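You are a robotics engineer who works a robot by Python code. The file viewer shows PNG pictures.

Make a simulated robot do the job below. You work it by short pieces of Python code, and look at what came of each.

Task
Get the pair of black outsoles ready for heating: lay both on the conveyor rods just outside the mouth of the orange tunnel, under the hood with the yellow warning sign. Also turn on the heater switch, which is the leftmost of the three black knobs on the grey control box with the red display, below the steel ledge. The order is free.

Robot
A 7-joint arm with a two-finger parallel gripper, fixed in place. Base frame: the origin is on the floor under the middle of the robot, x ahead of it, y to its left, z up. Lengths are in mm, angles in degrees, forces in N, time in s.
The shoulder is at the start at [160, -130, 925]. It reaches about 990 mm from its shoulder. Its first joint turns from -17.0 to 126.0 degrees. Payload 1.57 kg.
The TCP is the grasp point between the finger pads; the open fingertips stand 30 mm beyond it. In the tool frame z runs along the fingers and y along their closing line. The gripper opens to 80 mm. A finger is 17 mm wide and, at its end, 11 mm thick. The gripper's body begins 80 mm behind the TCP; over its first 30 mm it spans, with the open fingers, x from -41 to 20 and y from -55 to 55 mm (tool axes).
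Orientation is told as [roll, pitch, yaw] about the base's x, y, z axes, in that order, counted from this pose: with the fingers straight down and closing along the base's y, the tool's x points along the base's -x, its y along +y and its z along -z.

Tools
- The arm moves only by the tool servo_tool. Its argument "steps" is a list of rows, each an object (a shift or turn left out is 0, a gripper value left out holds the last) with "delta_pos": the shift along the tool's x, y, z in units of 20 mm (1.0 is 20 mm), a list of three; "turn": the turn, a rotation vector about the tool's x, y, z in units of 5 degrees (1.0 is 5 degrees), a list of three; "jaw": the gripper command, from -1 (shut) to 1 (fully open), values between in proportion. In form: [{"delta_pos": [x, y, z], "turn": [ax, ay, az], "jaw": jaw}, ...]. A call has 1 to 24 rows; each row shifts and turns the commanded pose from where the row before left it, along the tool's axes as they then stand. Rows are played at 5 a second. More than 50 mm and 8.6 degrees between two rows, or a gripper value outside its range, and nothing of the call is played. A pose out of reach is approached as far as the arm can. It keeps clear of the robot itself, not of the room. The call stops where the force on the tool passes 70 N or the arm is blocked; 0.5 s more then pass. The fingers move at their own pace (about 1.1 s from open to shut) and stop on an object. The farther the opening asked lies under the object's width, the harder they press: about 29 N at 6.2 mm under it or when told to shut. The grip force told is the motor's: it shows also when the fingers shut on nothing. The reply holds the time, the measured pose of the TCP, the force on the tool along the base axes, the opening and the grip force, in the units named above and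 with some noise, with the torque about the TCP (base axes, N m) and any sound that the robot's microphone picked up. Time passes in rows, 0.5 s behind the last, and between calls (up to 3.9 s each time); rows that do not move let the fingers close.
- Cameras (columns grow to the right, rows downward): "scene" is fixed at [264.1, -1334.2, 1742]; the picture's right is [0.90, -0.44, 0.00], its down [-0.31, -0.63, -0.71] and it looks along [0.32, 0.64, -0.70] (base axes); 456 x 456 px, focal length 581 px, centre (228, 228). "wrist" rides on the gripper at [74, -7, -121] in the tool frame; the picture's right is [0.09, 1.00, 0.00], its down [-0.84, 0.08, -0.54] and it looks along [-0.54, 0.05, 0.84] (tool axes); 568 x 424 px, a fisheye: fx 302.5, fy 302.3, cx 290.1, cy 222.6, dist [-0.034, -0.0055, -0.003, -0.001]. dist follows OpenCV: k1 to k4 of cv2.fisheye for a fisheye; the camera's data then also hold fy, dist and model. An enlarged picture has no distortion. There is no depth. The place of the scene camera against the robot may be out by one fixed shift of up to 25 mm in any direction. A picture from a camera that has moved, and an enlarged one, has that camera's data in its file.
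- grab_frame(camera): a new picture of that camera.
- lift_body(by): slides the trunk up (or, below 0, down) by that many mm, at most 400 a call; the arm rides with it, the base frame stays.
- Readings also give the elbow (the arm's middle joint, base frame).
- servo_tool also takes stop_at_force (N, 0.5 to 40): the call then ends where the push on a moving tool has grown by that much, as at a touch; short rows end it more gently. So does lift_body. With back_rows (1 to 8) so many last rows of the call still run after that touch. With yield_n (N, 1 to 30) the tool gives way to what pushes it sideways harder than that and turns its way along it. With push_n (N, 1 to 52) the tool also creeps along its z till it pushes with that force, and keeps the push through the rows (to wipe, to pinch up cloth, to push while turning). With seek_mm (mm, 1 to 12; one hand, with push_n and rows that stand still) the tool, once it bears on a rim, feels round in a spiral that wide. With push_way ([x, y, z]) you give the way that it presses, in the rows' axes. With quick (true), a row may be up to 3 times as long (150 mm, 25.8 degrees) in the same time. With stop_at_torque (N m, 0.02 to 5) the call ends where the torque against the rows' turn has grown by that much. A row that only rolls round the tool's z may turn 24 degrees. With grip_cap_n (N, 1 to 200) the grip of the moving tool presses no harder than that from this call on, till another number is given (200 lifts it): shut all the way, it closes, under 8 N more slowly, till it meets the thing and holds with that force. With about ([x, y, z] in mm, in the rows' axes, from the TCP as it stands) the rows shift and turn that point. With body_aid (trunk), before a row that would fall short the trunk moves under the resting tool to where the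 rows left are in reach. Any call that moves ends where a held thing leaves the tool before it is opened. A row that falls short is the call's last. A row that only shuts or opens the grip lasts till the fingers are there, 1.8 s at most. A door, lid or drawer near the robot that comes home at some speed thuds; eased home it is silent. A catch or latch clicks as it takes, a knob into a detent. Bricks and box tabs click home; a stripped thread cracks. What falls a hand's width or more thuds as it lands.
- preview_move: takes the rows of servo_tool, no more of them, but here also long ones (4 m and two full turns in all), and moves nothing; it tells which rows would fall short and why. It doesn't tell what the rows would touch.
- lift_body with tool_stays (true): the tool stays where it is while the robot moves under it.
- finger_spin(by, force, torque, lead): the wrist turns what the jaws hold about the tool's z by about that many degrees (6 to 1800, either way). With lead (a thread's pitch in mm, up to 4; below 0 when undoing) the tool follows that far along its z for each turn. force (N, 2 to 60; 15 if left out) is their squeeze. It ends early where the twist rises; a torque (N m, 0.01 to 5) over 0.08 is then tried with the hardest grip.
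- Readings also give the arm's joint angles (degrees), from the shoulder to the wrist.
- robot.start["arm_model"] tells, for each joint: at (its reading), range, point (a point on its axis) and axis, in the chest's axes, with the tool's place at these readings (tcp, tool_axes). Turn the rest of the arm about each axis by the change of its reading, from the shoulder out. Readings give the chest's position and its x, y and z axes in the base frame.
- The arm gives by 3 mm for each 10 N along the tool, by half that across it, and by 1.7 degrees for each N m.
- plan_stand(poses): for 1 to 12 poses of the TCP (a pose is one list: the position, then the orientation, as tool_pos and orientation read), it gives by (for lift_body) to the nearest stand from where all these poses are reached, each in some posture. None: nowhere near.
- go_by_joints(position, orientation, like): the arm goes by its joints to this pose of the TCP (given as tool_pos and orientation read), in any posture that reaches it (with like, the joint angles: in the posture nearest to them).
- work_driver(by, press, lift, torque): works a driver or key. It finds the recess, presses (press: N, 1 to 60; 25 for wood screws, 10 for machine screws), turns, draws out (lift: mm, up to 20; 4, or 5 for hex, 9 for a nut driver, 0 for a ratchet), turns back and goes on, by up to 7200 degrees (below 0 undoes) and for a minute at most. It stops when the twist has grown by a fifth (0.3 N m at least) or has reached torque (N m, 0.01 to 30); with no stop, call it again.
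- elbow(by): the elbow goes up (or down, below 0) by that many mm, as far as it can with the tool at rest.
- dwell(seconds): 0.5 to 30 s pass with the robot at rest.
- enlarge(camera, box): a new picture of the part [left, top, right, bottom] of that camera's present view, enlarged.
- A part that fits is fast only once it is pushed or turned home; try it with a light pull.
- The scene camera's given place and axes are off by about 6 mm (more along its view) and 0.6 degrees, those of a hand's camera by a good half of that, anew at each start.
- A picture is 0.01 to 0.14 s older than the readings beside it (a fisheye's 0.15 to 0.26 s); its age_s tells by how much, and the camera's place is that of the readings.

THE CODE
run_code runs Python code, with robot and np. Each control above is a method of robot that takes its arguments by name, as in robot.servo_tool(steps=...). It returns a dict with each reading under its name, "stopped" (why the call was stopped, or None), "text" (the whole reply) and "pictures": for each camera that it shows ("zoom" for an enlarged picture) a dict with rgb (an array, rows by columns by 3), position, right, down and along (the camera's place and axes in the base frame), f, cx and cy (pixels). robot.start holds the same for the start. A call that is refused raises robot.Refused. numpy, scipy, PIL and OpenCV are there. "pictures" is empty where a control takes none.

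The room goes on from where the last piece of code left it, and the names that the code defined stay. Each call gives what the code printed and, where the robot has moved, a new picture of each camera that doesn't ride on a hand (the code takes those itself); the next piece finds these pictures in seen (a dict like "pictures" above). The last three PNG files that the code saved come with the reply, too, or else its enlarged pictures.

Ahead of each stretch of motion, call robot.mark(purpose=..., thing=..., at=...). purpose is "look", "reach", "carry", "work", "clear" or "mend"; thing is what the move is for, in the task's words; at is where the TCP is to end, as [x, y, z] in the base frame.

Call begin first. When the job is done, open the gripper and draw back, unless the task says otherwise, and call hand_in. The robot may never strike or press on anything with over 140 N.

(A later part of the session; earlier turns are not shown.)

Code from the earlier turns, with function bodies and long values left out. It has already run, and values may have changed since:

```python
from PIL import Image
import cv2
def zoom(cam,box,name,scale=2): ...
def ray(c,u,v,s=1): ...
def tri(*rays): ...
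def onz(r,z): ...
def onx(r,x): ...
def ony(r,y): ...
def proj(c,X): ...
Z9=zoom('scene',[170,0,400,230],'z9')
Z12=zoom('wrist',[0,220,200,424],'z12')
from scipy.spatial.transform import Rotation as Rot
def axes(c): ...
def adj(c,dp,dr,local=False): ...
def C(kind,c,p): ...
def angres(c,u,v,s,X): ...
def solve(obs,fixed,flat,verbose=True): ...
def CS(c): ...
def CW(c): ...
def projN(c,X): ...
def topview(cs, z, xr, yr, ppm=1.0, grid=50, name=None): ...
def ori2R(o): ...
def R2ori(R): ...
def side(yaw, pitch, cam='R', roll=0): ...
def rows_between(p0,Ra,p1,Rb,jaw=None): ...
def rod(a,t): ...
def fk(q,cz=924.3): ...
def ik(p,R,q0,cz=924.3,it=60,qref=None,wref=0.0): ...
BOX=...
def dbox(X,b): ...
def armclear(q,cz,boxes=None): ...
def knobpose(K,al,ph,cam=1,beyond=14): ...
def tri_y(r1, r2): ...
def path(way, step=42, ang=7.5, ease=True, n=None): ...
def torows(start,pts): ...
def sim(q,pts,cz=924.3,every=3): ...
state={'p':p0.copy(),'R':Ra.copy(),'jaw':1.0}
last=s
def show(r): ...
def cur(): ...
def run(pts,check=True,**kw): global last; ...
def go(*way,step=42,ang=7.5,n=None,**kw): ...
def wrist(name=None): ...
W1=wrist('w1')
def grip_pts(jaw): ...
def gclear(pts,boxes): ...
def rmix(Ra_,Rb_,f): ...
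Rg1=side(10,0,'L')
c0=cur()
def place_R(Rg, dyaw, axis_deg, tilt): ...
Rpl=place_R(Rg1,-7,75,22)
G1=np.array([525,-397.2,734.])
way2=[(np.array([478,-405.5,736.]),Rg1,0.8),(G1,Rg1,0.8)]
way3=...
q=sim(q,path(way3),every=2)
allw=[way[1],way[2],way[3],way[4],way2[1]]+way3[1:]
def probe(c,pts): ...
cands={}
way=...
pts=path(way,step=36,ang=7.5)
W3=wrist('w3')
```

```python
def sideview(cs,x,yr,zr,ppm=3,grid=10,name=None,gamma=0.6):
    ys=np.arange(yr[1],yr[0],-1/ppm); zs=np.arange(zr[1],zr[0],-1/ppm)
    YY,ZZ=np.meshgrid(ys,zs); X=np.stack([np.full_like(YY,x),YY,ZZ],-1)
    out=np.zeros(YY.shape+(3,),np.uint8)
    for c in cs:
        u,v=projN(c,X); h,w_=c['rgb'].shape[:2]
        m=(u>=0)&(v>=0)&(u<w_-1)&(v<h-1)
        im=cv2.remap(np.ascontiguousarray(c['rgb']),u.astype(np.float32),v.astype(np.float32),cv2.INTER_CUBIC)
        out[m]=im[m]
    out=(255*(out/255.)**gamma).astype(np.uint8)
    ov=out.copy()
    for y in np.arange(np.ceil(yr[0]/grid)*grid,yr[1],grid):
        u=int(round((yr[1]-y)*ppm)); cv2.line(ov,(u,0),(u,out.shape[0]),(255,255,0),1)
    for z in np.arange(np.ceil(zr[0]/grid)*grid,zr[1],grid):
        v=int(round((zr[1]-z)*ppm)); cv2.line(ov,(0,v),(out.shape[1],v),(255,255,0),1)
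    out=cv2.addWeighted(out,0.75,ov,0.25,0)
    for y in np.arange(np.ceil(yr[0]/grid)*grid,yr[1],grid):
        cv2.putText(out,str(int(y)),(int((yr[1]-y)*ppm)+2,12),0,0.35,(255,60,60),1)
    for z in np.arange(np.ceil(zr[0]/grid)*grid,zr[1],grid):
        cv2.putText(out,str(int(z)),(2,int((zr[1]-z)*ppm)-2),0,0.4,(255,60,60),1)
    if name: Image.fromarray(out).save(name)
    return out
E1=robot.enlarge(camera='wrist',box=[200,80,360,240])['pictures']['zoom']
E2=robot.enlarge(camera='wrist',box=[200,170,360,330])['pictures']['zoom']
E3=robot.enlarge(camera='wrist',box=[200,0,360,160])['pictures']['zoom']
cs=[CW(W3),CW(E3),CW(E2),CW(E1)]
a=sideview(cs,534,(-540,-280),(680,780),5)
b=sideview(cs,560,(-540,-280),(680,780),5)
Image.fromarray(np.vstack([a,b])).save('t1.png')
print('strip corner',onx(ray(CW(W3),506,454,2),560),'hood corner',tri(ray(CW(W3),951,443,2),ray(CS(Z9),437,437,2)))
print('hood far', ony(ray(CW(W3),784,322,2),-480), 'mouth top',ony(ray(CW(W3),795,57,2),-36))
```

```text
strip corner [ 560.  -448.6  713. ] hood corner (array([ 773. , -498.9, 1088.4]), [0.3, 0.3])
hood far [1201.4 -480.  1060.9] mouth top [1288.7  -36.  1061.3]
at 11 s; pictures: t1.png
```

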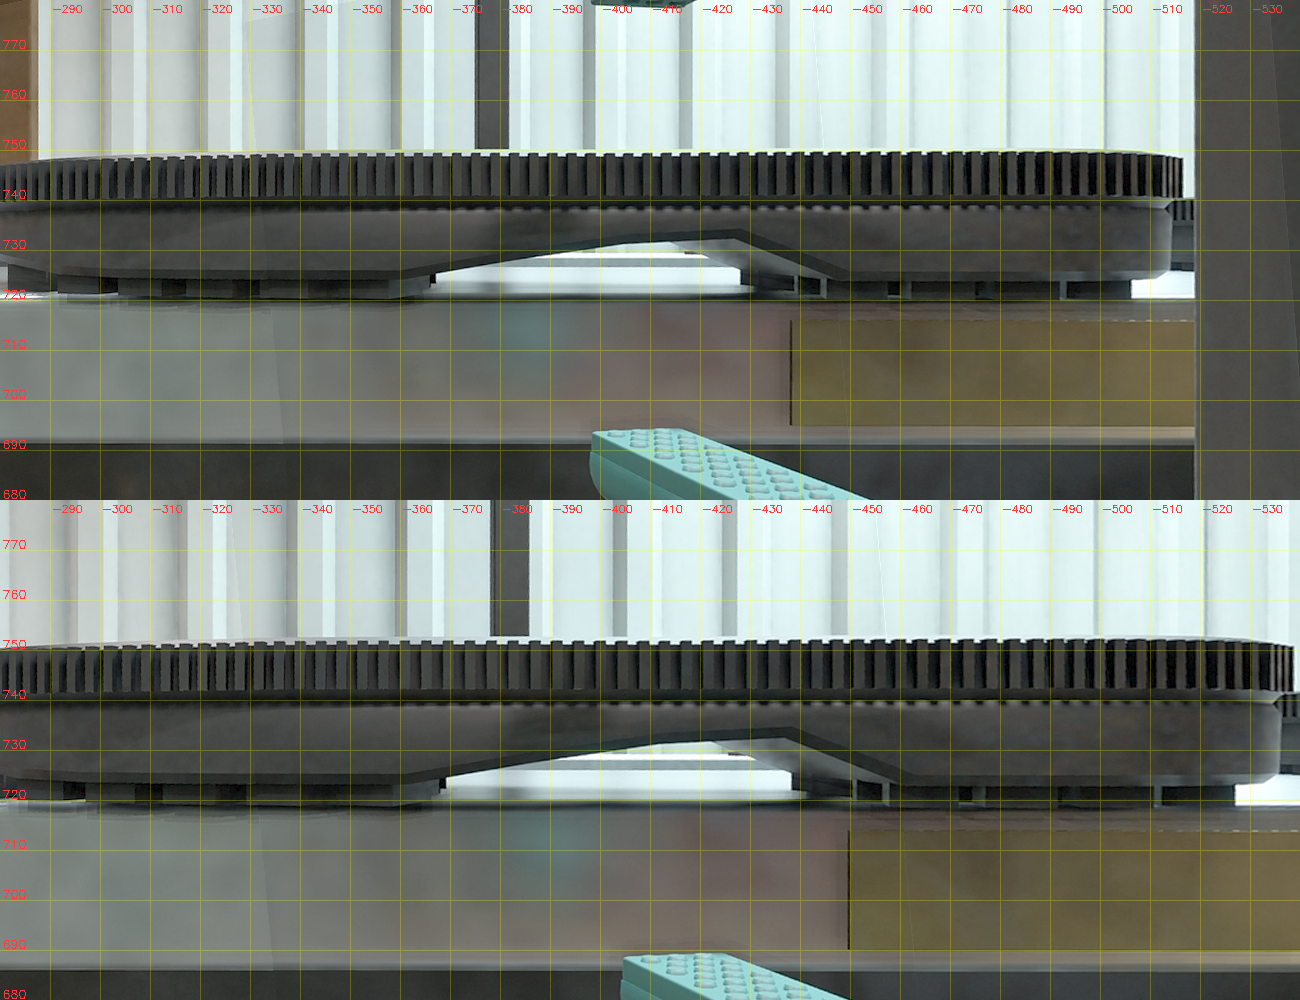

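```python
G1=np.array([525.5,-413,739.5])
pts=[(np.array([490,-412,738.5]),Rg1,0.7),(np.array([505,-415,739.5]),Rg1,0.6),(np.array([516,-414.5,739.5]),Rg1,0.5),(np.array([522,-413.5,739.5]),Rg1,0.5),(G1,Rg1,0.5)]
r=run(pts,stop_at_force=8)
W4=wrist('w4')
D3=zoom('scene',[130,200,230,300],'d3')
```

```text
{'stopped': None, 'clock': 13.7, 'tool_pos': [526.3, -412.4, 741.5], 'orientation': [90.0, -0.2, -79.7], 'force': [-0.9, 0.6, -0.3], 'torque': [-0.03, 0.01, 0.03], 'finger_gap': 60.0, 'grasp_force': 0.0, 'joint angles': [107.9, 75.2, 44.0, 129.3, 88.3, 45.9, -103.0], 'elbow': [65.9, -517.9, 1001.3], 'chest position': [160.6, -1.1, 924.9]}
["joints allow a turn about the tool's z of: [270.0, -80.0]"]
d3 4.56 times; it has an f, cx and cy of its own (456, 456, 3) {'position': array([  264.1, -1334.2,  1742. ]), 'right': array([ 0.8968, -0.4425,  0.    ]), 'down': array([-0.3099, -0.6281, -0.7137]), 'along': array([ 0.3158,  0.6401, -0.7004]), 'f': 2650.4, 'cx': 446.9, 'cy': 127.7, 'age_s': 0.067}
at 14 s; pictures: scene, w4.png, d3.png
```

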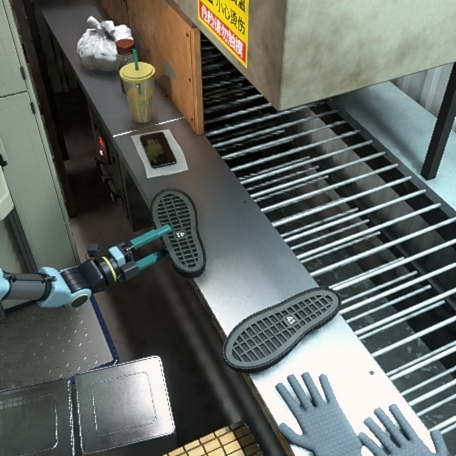

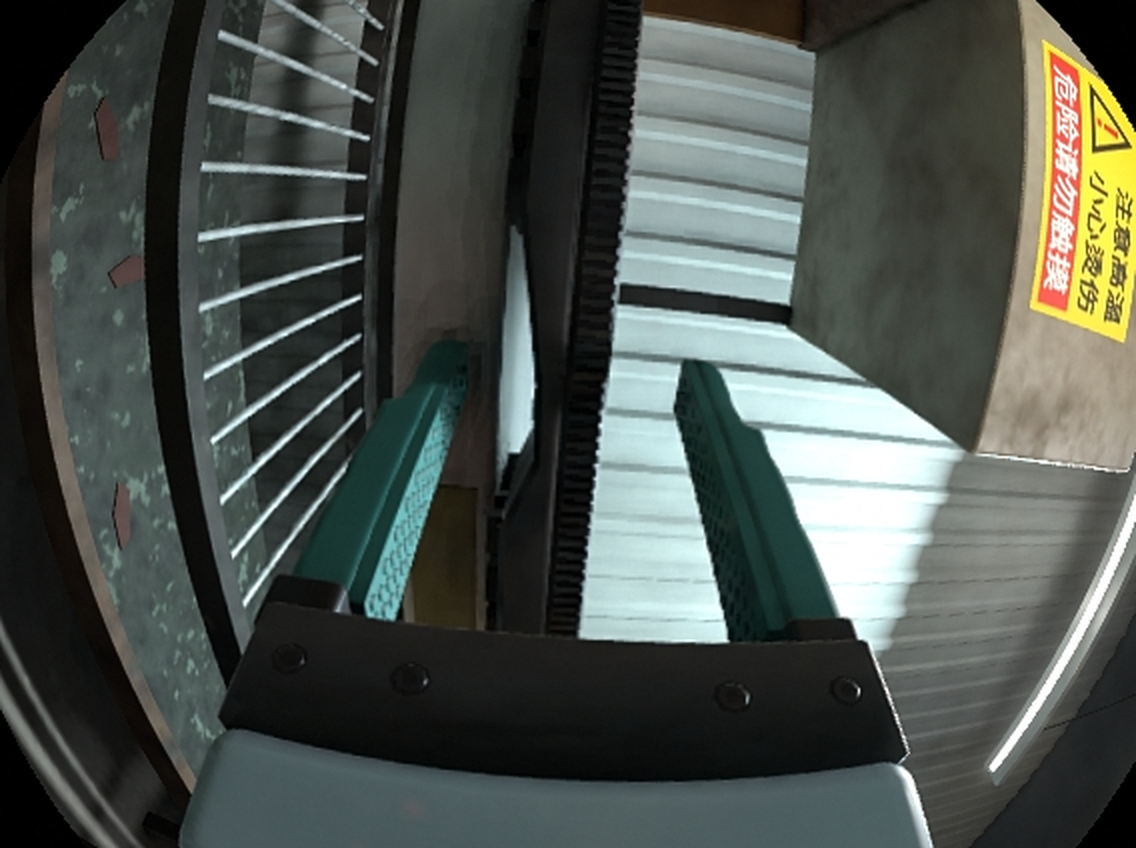

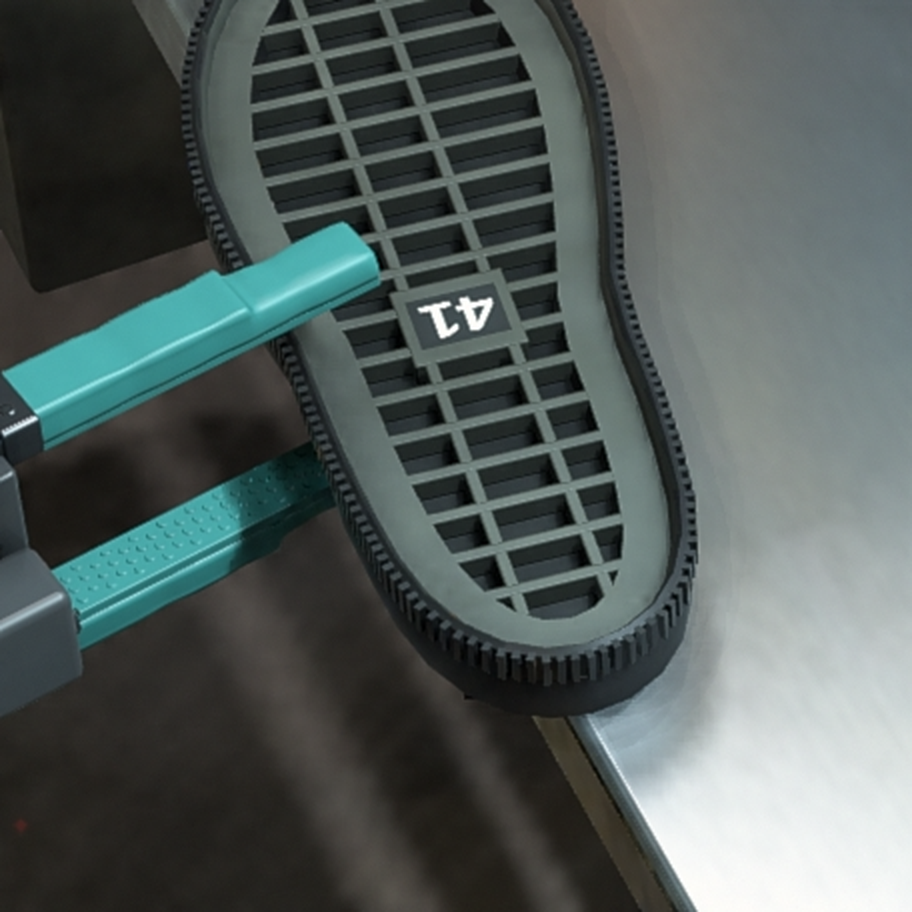

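```python
r=robot.servo_tool(steps=[{'delta_pos':[0,-0.1,0],'jaw':0.2},{'jaw':-1}]); last=r; state['jaw']=-1; show(r)
W5=wrist('w5')
D4=zoom('scene',[120,170,250,300],'d4')
```

```text
{'stopped': None, 'clock': 14.6, 'tool_pos': [527.2, -412.1, 738.3], 'orientation': [89.7, -0.2, -79.7], 'force': [-0.4, -0.5, -0.8], 'torque': [-0.06, 0.17, -0.03], 'finger_gap': 28.9, 'grasp_force': 29.0, 'joint angles': [107.7, 75.3, 43.9, 129.1, 88.5, 45.7, -103.2], 'elbow': [63.8, -513.5, 1000.9], 'chest position': [160.6, -1.1, 924.8]}
["joints allow a turn about the tool's z of: [270.0, -80.0]"]
d4 3.51 times; it has an f, cx and cy of its own (456, 456, 3) {'position': array([  264.1, -1334.2,  1742. ]), 'right': array([ 0.8968, -0.4425,  0.    ]), 'down': array([-0.3099, -0.6281, -0.7137]), 'along': array([ 0.3158,  0.6401, -0.7004]), 'f': 2038.8, 'cx': 378.8, 'cy': 203.4, 'age_s': 0.082}
at 15 s; pictures: scene, w5.png, d4.png
```

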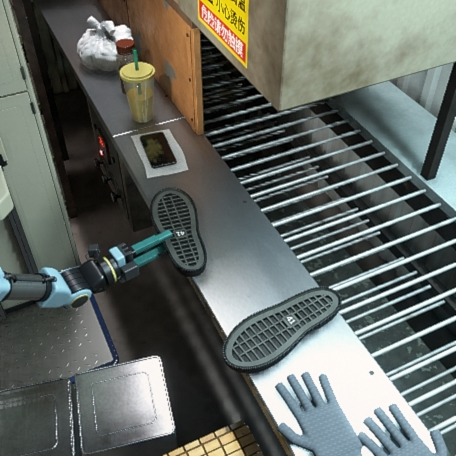

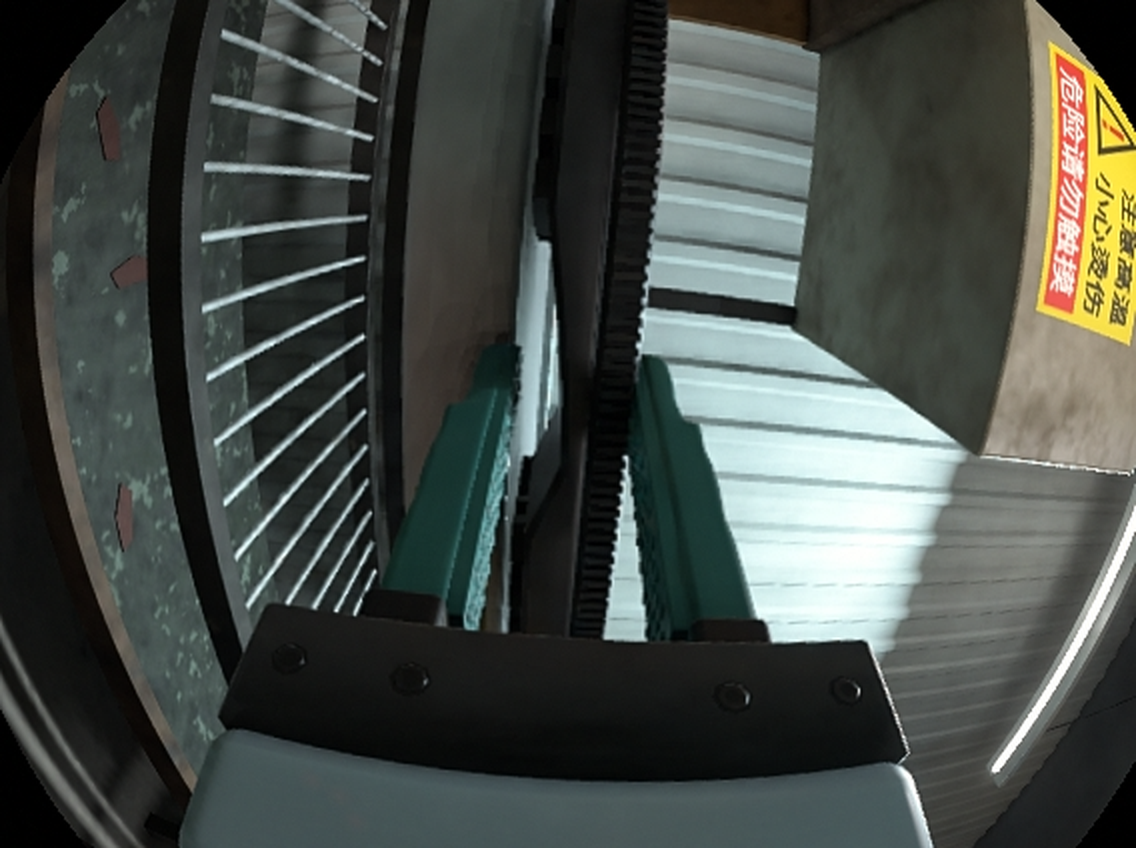

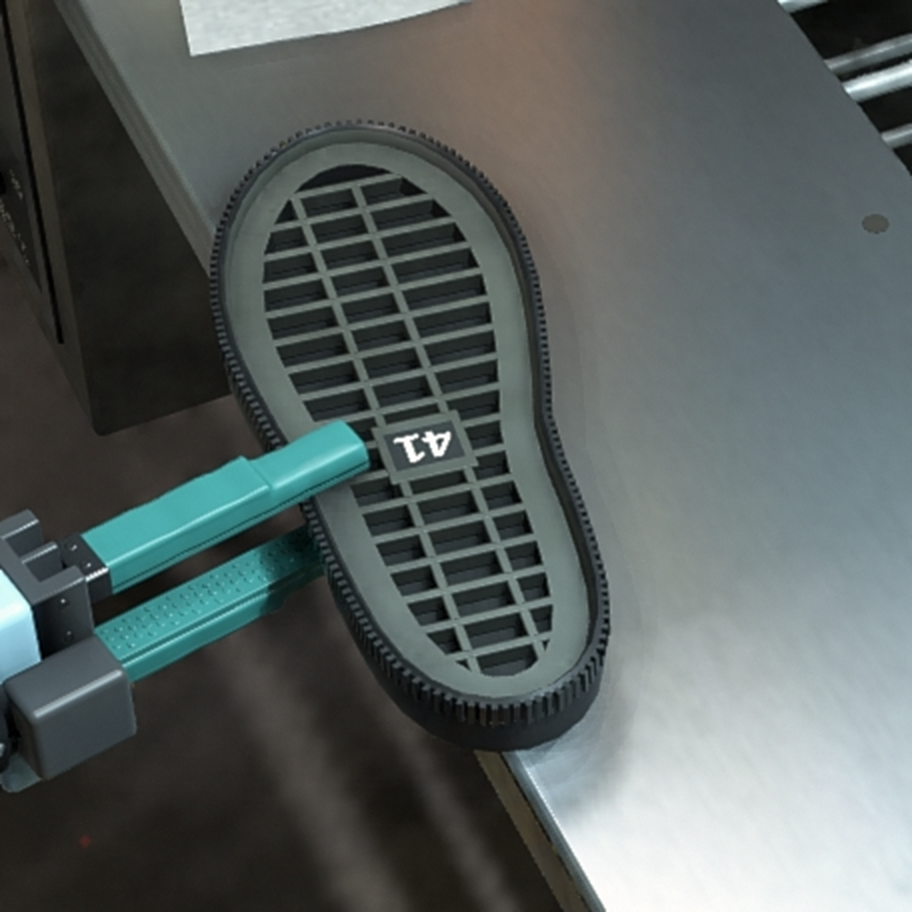

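```python
def rodprofile(c,z,x0,x1,yr):
    a=topview([c],z,(x0,x1),yr,2,grid=100000).astype(float).mean(axis=(1,2))
    from scipy.signal import find_peaks
    from scipy.ndimage import gaussian_filter1d as gf
    g=gf(a,5);pk,_=find_peaks(g,prominence=12)
    return (yr[1]-pk/2).round(1)
for z in (695,700,705):
    print(z,'scene',rodprofile(CS(Z9),z,1060,1110,(-520,-60)),'wrist0',rodprofile(CW(Z12),z,950,1000,(-800,-480)),'w1',rodprofile(CW(W1),z,905,925,(-260,-60)),rodprofile(CW(W1),z,815,830,(-520,-120)))
a=topview([CS(Z9)],701,(780,1280),(-560,0),1.3,grid=20)
b=topview([CW(W1)],701,(780,1280),(-560,0),1.3,grid=20)
Image.fromarray(np.hstack([a,b])).save('t1.png')
pg,Rg,_=cur()
outl1=np.array([[607,-246],[630,-255],[644,-275],[651,-300],[651,-325],[643,-365],[622,-420],[615,-455],[607,-495],[595,-522],[567,-535],[543,-524],[529,-490],[528,-460],[533,-405],[532,-370],[536,-330],[548,-295],[570,-263]],float)
sole1=np.vstack([np.c_[outl1,np.full(len(outl1),pg[2]+dz)] for dz in (-14.5,14.5)])
S1=(sole1-pg)@Rg; COM1=(np.array([583,-387,pg[2]])-pg)@Rg
Rpl=place_R(Rg,-4,73,22)
low=(S1@Rpl.T)[:,2]; print(low[:19].round(0))
PL1=np.array([1042,-231,706-low.min()]); print(PL1,'com',PL1+Rpl@COM1)
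way=[cur(),(pg+[3,0,40],Rg,-1),(np.array([660,-375,805]),rmix(Rg,Rpl,0.4),-1),(np.array([950,-262,805]),Rpl,-1),(PL1+[0,0,22],Rpl,-1)]
pts=path(way,step=34); print(len(pts))
print([int((S1@R.T+p)[:,2].min()) for p,R,j in pts])
print(gclear(pts,{k:BOX[k] for k in ('ledge','rods','tunnel')}))
sim(np.array(last['joint angles']),pts,every=3)
print(robot.preview_move(steps=torows(cur(),pts+[(PL1+[0,0,-14],Rpl,-1)]))['text'])
```

```text
695 scene [ -71.5 -132.5 -193.  -253.5 -314.  -375.  -435.5 -496.5] wrist0 [-512.5 -573.5 -634.5 -695.5 -756.5] w1 [ -76.5 -137.  -198.  -228.5] [-136.5 -180.5 -198.5 -237.  -259.5 -323.5 -348.5 -383.  -405.  -445.
 -461.  -489.  -507. ]
700 scene [ -77.5 -138.5 -198.5 -258.5 -319.  -379.5 -440.  -500.5] wrist0 [-505.5 -566.  -626.  -686.5 -747. ] w1 [-142.5 -202. ] [-141.5 -157.5 -184.5 -202.  -239.5 -262.  -323.5 -349.  -382.5 -404.
 -431.5 -443.5 -459.  -486.5 -504.  -514. ]
705 scene [ -83.5 -144.  -204.  -264.  -324.  -384.  -444.  -504.5] wrist0 [-499.  -558.5 -618.  -677.5 -737. ] w1 [-147.5 -205.5] [-146.5 -162.  -188.5 -205.5 -242.  -263.5 -324.  -349.5 -382.  -403.5
 -430.  -441.5 -457.  -484.  -501.  -511. ]
[-29. -38. -45. -49. -51. -52. -49. -49. -50. -47. -38. -29. -21. -18.
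 -15. -12. -10. -11. -17.]
[1042.        -231.         757.7427673] com [1096.02212309 -208.81625878  739.49059367]
19
[743, 766, 772, 776, 777, 775, 772, 770, 767, 765, 763, 761, 758, 756, 754, 751, 744, 733, 728]
{'ledge': [29, 51, 59, 58, 38, 39, 41, 43, 44, 46, 48, 49, 51, 54, 65, 77, 92, 98, 97], 'rods': [246, 247, 231, 202, 169, 141, 119, 101, 90, 88, 87, 81, 72, 73, 75, 74, 67, 56, 50], 'tunnel': [427, 425, 410, 385, 359, 338, 320, 295, 267, 240, 214, 192, 172, 157, 145, 134, 124, 114, 109]}
0 [ 528. -412.  758.] err 0.0 [ 108.   73.   46.  131.   90.   45. -102.] elb [  63. -511. 1017.] [('cab', 116.0), ('ledge', 125.0)]
3 [ 588. -397.  799.] err 0.0 [ 102.   67.   53.  132.  108.   40. -106.] elb [ 112. -508. 1060.] [('ledge', 94.0), ('cab', 116.0)]
6 [ 693. -364.  805.] err 0.0 [  85.   64.   55.  125.  131.   37. -112.] elb [ 223. -498. 1080.] [('ledge', 65.0), ('cab', 116.0)]
9 [ 785. -328.  805.] err 0.0 [  70.   63.   54.  115.  145.   34. -114.] elb [ 315. -465. 1090.] [('ledge', 73.0), ('cab', 116.0)]
12 [ 876. -290.  805.] err 0.0 [  56.   62.   51.  102.  157.   28. -114.] elb [ 394. -417. 1089.] [('ledge', 82.0), ('rods', 109.0)]
15 [ 967. -256.  804.] err 0.1 [  41.   65.   46.   84.  164.   18. -112.] elb [ 461. -357. 1071.] [('ledge', 93.0), ('rods', 107.0)]
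18 [1042. -231.  780.] err 0.0 [  31.   74.   44.   63.  163.   11. -112.] elb [ 512. -310. 1012.] [('rods', 83.0), ('ledge', 96.0)]
every row is in reach
at 15 s; pictures: scene, t1.png
```

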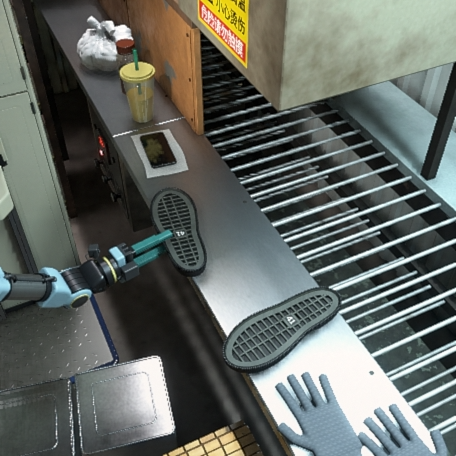

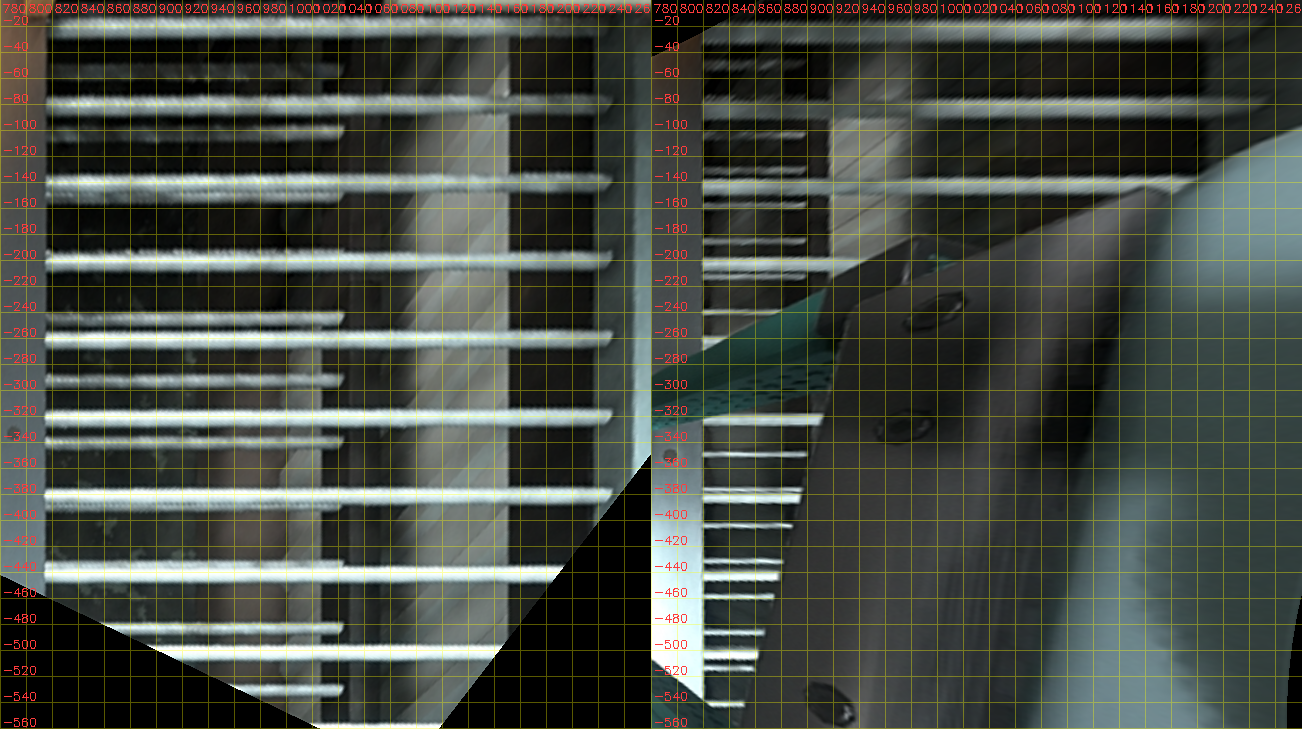

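```python
Rpl=place_R(Rg,0,77,22)
low=(S1@Rpl.T)[:,2]
fing=np.array([[x,y,z] for x in (-8.5,8.5) for y,z in [(-40,30),(-49,30),(-55,-15),(-55,-35),(-51,10)]])@Rpl.T
print(fing[:,1].min(),fing[:,1].max())
PL1=np.array([1046,-232-(fing[:,1].min()+fing[:,1].max())/2,706.5-low.min()]); print(PL1,'com',PL1+Rpl@COM1)
way=[cur(),(pg+[3,0,40],Rg,-1),(np.array([660,-375,805]),rmix(Rg,Rpl,0.4),-1),(np.array([950,-258,805]),Rpl,-1),(PL1+[0,0,22],Rpl,-1)]
pts=path(way,step=32); print(len(pts))
robot.mark(purpose='carry',thing='first black outsole',at=PL1.round(0).tolist())
r=run(pts)
W6=wrist('w6')
D5=zoom('scene',[190,60,400,270],'d5')
```

```text
-10.718562696026943 18.050563116997544
[1046.         -235.66600021  758.2427673 ] com [1098.34306835 -209.76790465  739.99059367]
20
{'stopped': None, 'clock': 19.8, 'tool_pos': [1045.5, -238.3, 785.0], 'orientation': [69.7, 8.5, -81.2], 'force': [0.3, -0.3, -2.2], 'torque': [-0.04, 0.13, -0.02], 'finger_gap': 28.8, 'grasp_force': 29.4, 'joint angles': [33.9, 76.6, 50.3, 59.8, 137.3, 5.0, -93.4], 'elbow': [506.0, -325.6, 994.3], 'chest position': [160.1, 1.0, 923.7]}
["joints allow a turn about the tool's z of: [290.0, -180.0]"]
d5 2.17 times; it has an f, cx and cy of its own (456, 456, 3) {'position': array([  264.1, -1334.2,  1742. ]), 'right': array([ 0.8968, -0.4425,  0.    ]), 'down': array([-0.3099, -0.6281, -0.7137]), 'along': array([ 0.3158,  0.6401, -0.7004]), 'f': 1262.1, 'cx': 82.5, 'cy': 364.8, 'age_s': 0.093}
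at 20 s; pictures: scene, w6.png, d5.png
```

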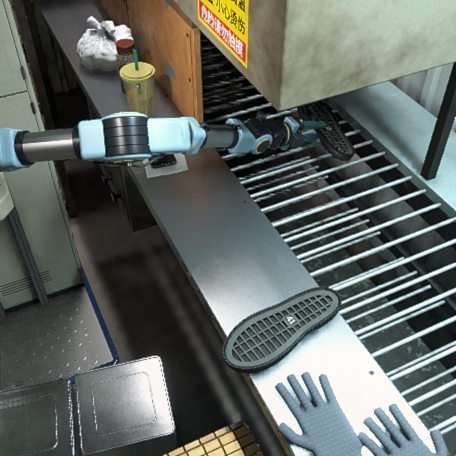

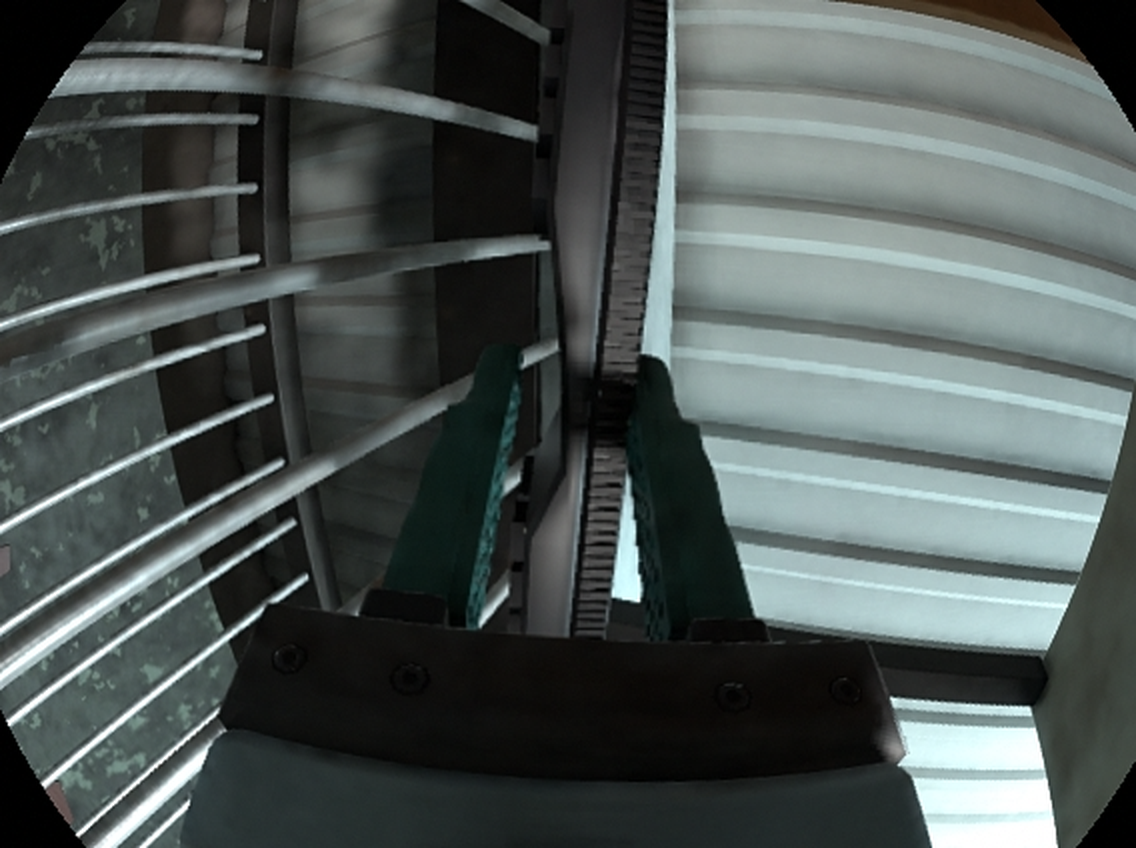

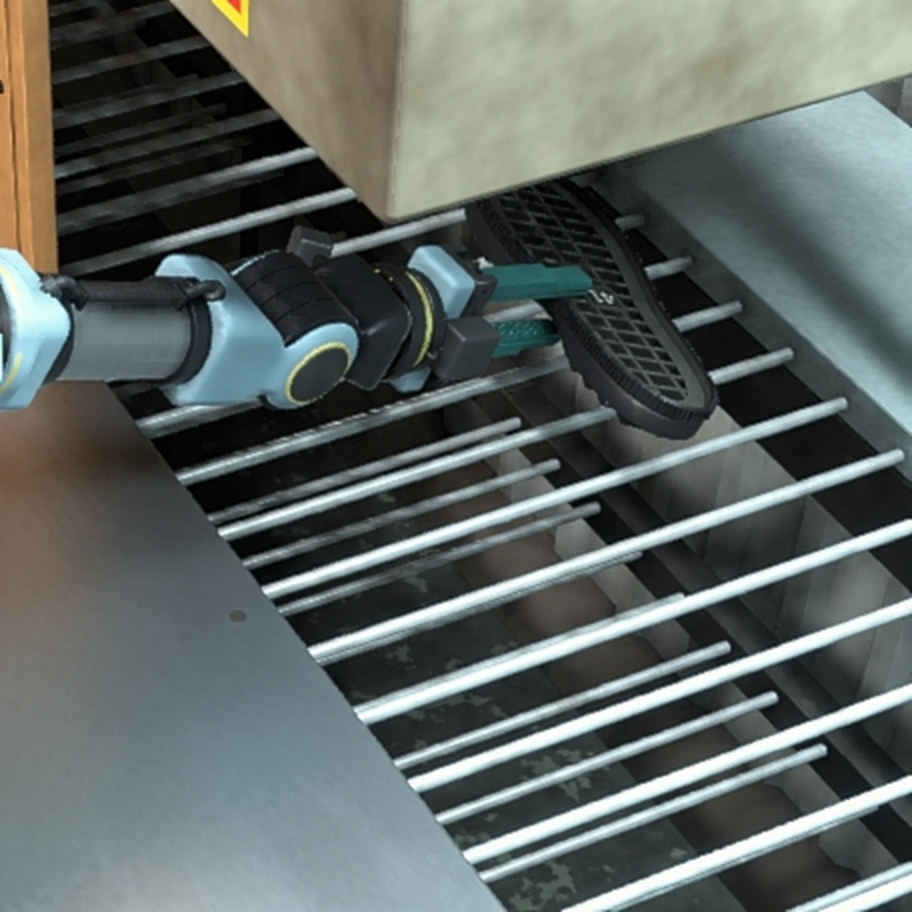

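```python
c=CW(W6); print(c['position'])
for z in (696,701,706):
    print(z,[onz(ray(c,*uv,2),z).tolist() for uv in [(150,73),(400,98),(100,318),(400,262),(100,603),(400,418),(130,797)]])
pc,Rc,_=cur()
print('low',(S1@Rc.T+pc)[:,2].min(),'finger y',(np.array([[x,y,z] for x in (-8.5,8.5) for y,z in [(-40,30),(-49,30),(-55,-15),(-55,-35),(-51,10)]])@Rc.T+pc)[:,1].round(0))
print(R2ori(Rpl))
```

```text
[ 916.52433934 -187.57011925  836.11373636]
696 [[991.2, -137.5, 696.0], [1099.5, -137.0, 696.0], [975.7, -197.7, 696.0], [1098.6, -201.1, 696.0], [954.6, -263.0, 696.0], [1091.9, -260.5, 696.0], [930.7, -318.8, 696.0]]
701 [[988.5, -139.2, 701.0], [1093.0, -138.8, 701.0], [973.6, -197.3, 701.0], [1092.1, -200.6, 701.0], [953.2, -260.3, 701.0], [1085.6, -257.9, 701.0], [930.2, -314.1, 701.0]]
706 [[985.9, -141.0, 706.0], [1086.5, -140.6, 706.0], [971.5, -197.0, 706.0], [1085.6, -200.1, 706.0], [951.8, -257.6, 706.0], [1079.4, -255.3, 706.0], [929.7, -309.4, 706.0]]
low 734.0156517529955 finger y [-237. -237. -245. -249. -240. -221. -220. -228. -232. -224.]
[69.35, 8.33, -81.16]
at 20 s; pictures: none, as the robot has not moved
```

```python
pc,Rc,_=cur()
pts=[(pc+[0,dy,-dz],Rc,-1) for dy,dz in [(1.5,5),(3,10),(4,15),(4.5,20),(4.5,23.5),(4.5,26),(4.5,28),(4.5,29.5),(4.5,31),(4.5,32.5)]]
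r=run(pts,stop_at_force=2.5)
W7=wrist('w7')
D6=zoom('scene',[250,85,370,205],'d6')
```

```text
{'stopped': "stopped in row 9: the force on the tool changed by as much as was asked; the commanded pose now lies on the row's line, as far along as the tool got", 'clock': 22.1, 'tool_pos': [1043.8, -233.6, 756.3], 'orientation': [69.7, 8.6, -81.1], 'force': [-0.7, 0.4, -1.3], 'torque': [-0.03, 0.09, 0.05], 'finger_gap': 28.8, 'grasp_force': 28.8, 'joint angles': [33.1, 79.0, 49.2, 59.2, 135.9, 7.1, -92.5], 'elbow': [513.8, -323.4, 979.0], 'chest position': [160.1, 1.0, 923.7]}
["joints allow a turn about the tool's z of: [300.0, -180.0]", "stopped in row 9: the force on the tool changed by as much as was asked; the commanded pose now lies on the row's line, as far along as the tool got"]
d6 3.80 times; it has an f, cx and cy of its own (456, 456, 3) {'position': array([  264.1, -1334.2,  1742. ]), 'right': array([ 0.8968, -0.4425,  0.    ]), 'down': array([-0.3099, -0.6281, -0.7137]), 'along': array([ 0.3158,  0.6401, -0.7004]), 'f': 2208.7, 'cx': -83.6, 'cy': 543.4, 'age_s': 0.094}
at 22 s; pictures: scene, w7.png, d6.png
```

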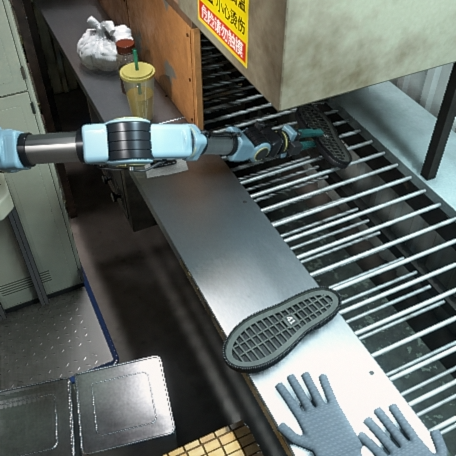

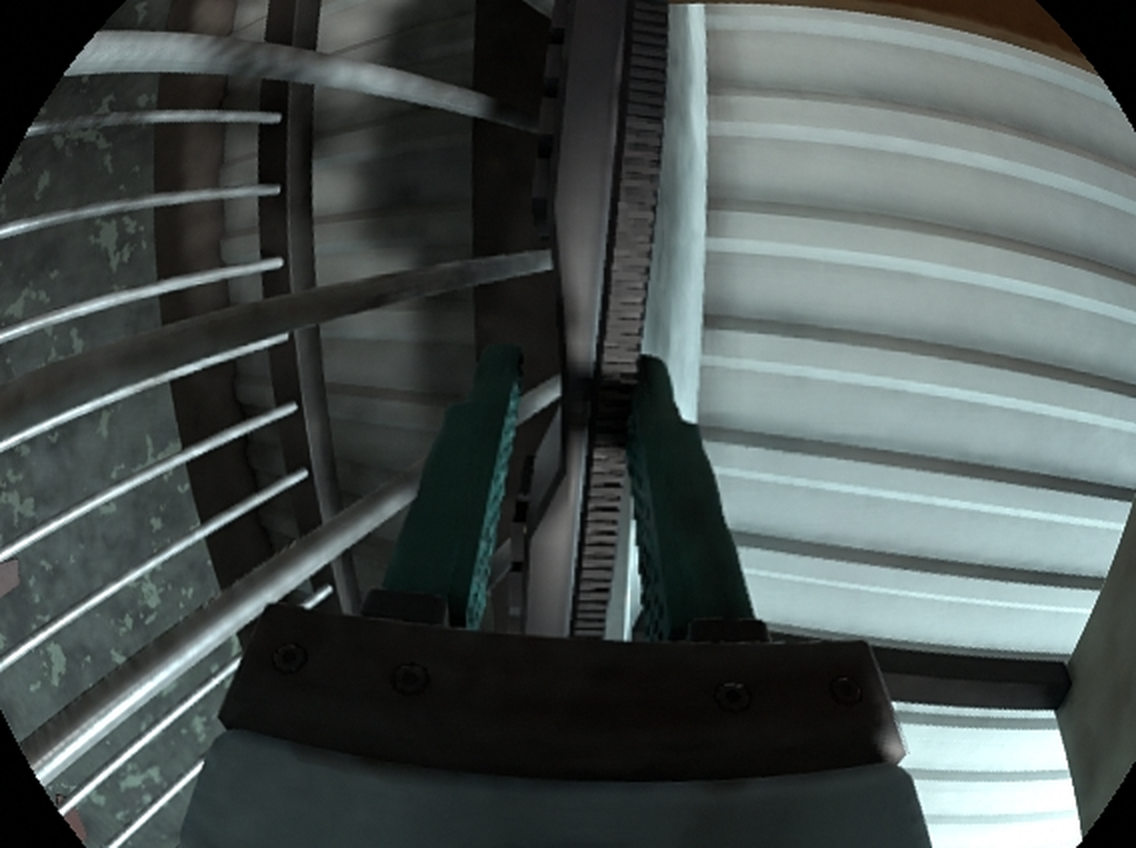

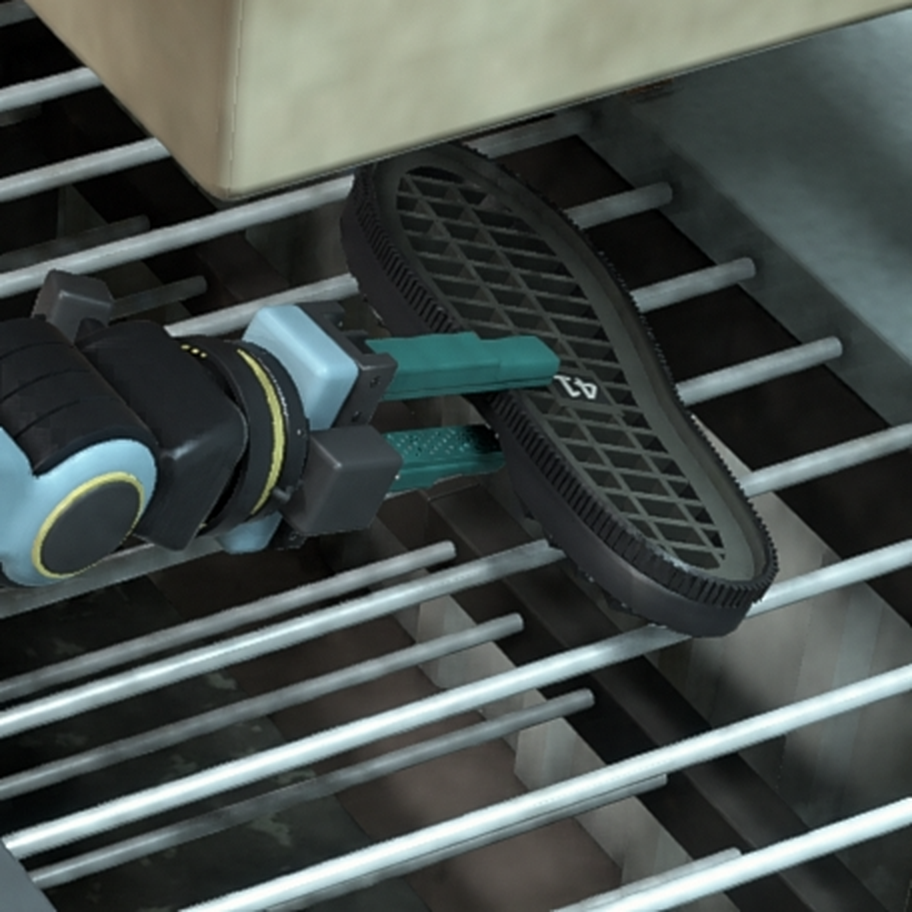

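```python
pc,Rc,_=cur()
pts=[(pc+[0,0,-dz],Rc,j) for dz,j in [(0,-0.15),(0,0.1),(0,0.35),(1,0.6),(3,0.85),(6,1),(9,1),(12,1),(14,1)]]
G=grip_pts(1)@Rc.T+pts[-1][0]; print('body low',G[36*2:,2].min())
r=run(pts,stop_at_force=8)
W8=wrist('w8')
D7=zoom('scene',[250,85,370,205],'d7')
```

```text
body low 712.6079362786694
{'stopped': "stopped in row 6: the force on the tool changed by as much as was asked; the commanded pose now lies on the row's line, as far along as the tool got", 'clock': 24.6, 'tool_pos': [1048.3, -234.4, 763.3], 'orientation': [70.7, 8.5, -81.1], 'force': [2.4, -1.0, 7.7], 'torque': [-0.04, -0.22, 0.0], 'finger_gap': 78.5, 'grasp_force': 0.1, 'joint angles': [33.1, 78.9, 49.5, 58.9, 135.3, 7.6, -92.1], 'elbow': [508.9, -323.1, 974.9], 'chest position': [159.7, 1.1, 923.8]}
["joints allow a turn about the tool's z of: [300.0, -180.0]", "stopped in row 6: the force on the tool changed by as much as was asked; the commanded pose now lies on the row's line, as far along as the tool got"]
d7 3.80 times; it has an f, cx and cy of its own (456, 456, 3) {'position': array([  264.1, -1334.2,  1742. ]), 'right': array([ 0.8968, -0.4425,  0.    ]), 'down': array([-0.3099, -0.6281, -0.7137]), 'along': array([ 0.3158,  0.6401, -0.7004]), 'f': 2208.7, 'cx': -83.6, 'cy': 543.4, 'age_s': 0.063}
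at 25 s; pictures: scene, w8.png, d7.png
```

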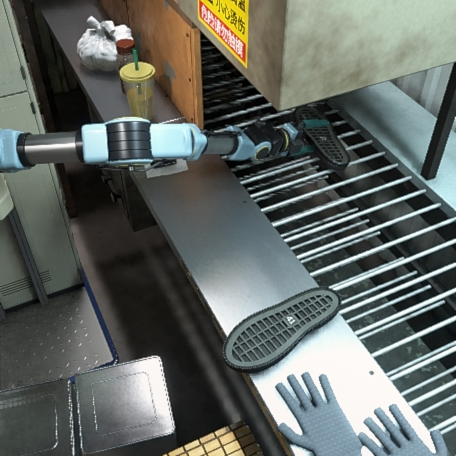

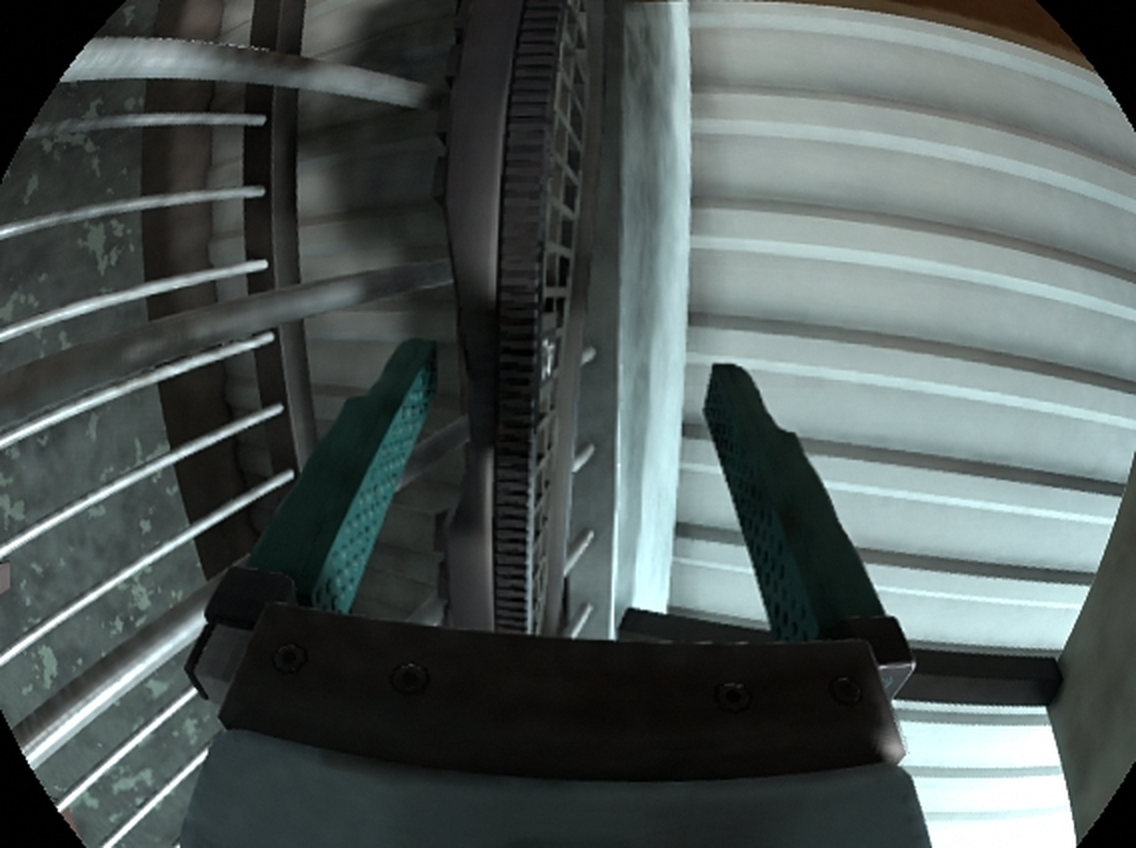

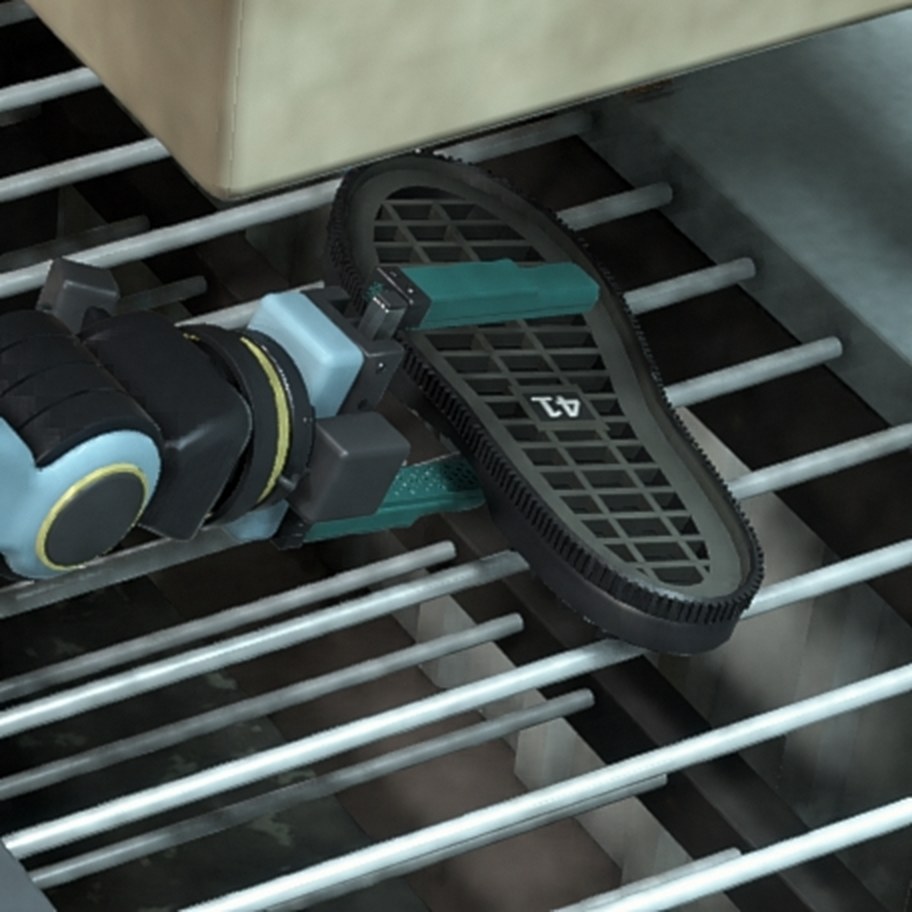

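```python
pc,Rc,_=cur()
h=Rc[:,2].copy();h[2]=0;h/=np.linalg.norm(h)
robot.mark(purpose='clear',thing='first black outsole',at=(pc-60*h+[0,0,14]).round(0).tolist())
pts=[(pc-d*h+[0,0,dz],Rc,1) for d,dz in [(2,3),(9,3.5),(18,3.5),(28,3.5),(38,4),(50,7),(60,14)]]
r=run(pts)
W9=wrist('w9')
D8=zoom('scene',[250,85,370,205],'d8')
```

```text
{'stopped': None, 'clock': 26.4, 'tool_pos': [984.9, -246.8, 772.3], 'orientation': [69.5, 8.6, -81.2], 'force': [0.3, 0.2, -0.1], 'torque': [0.05, 0.0, 0.0], 'finger_gap': 79.6, 'grasp_force': 0.1, 'joint angles': [37.2, 68.2, 40.6, 77.2, 142.2, 17.3, -90.5], 'elbow': [480.7, -345.5, 1048.1], 'chest position': [159.9, 1.0, 923.7]}
["joints allow a turn about the tool's z of: [290.0, -160.0]"]
d8 3.80 times; it has an f, cx and cy of its own (456, 456, 3) {'position': array([  264.1, -1334.2,  1742. ]), 'right': array([ 0.8968, -0.4425,  0.    ]), 'down': array([-0.3099, -0.6281, -0.7137]), 'along': array([ 0.3158,  0.6401, -0.7004]), 'f': 2208.7, 'cx': -83.6, 'cy': 543.4, 'age_s': 0.057}
at 26 s; pictures: scene, w9.png, d8.png
```

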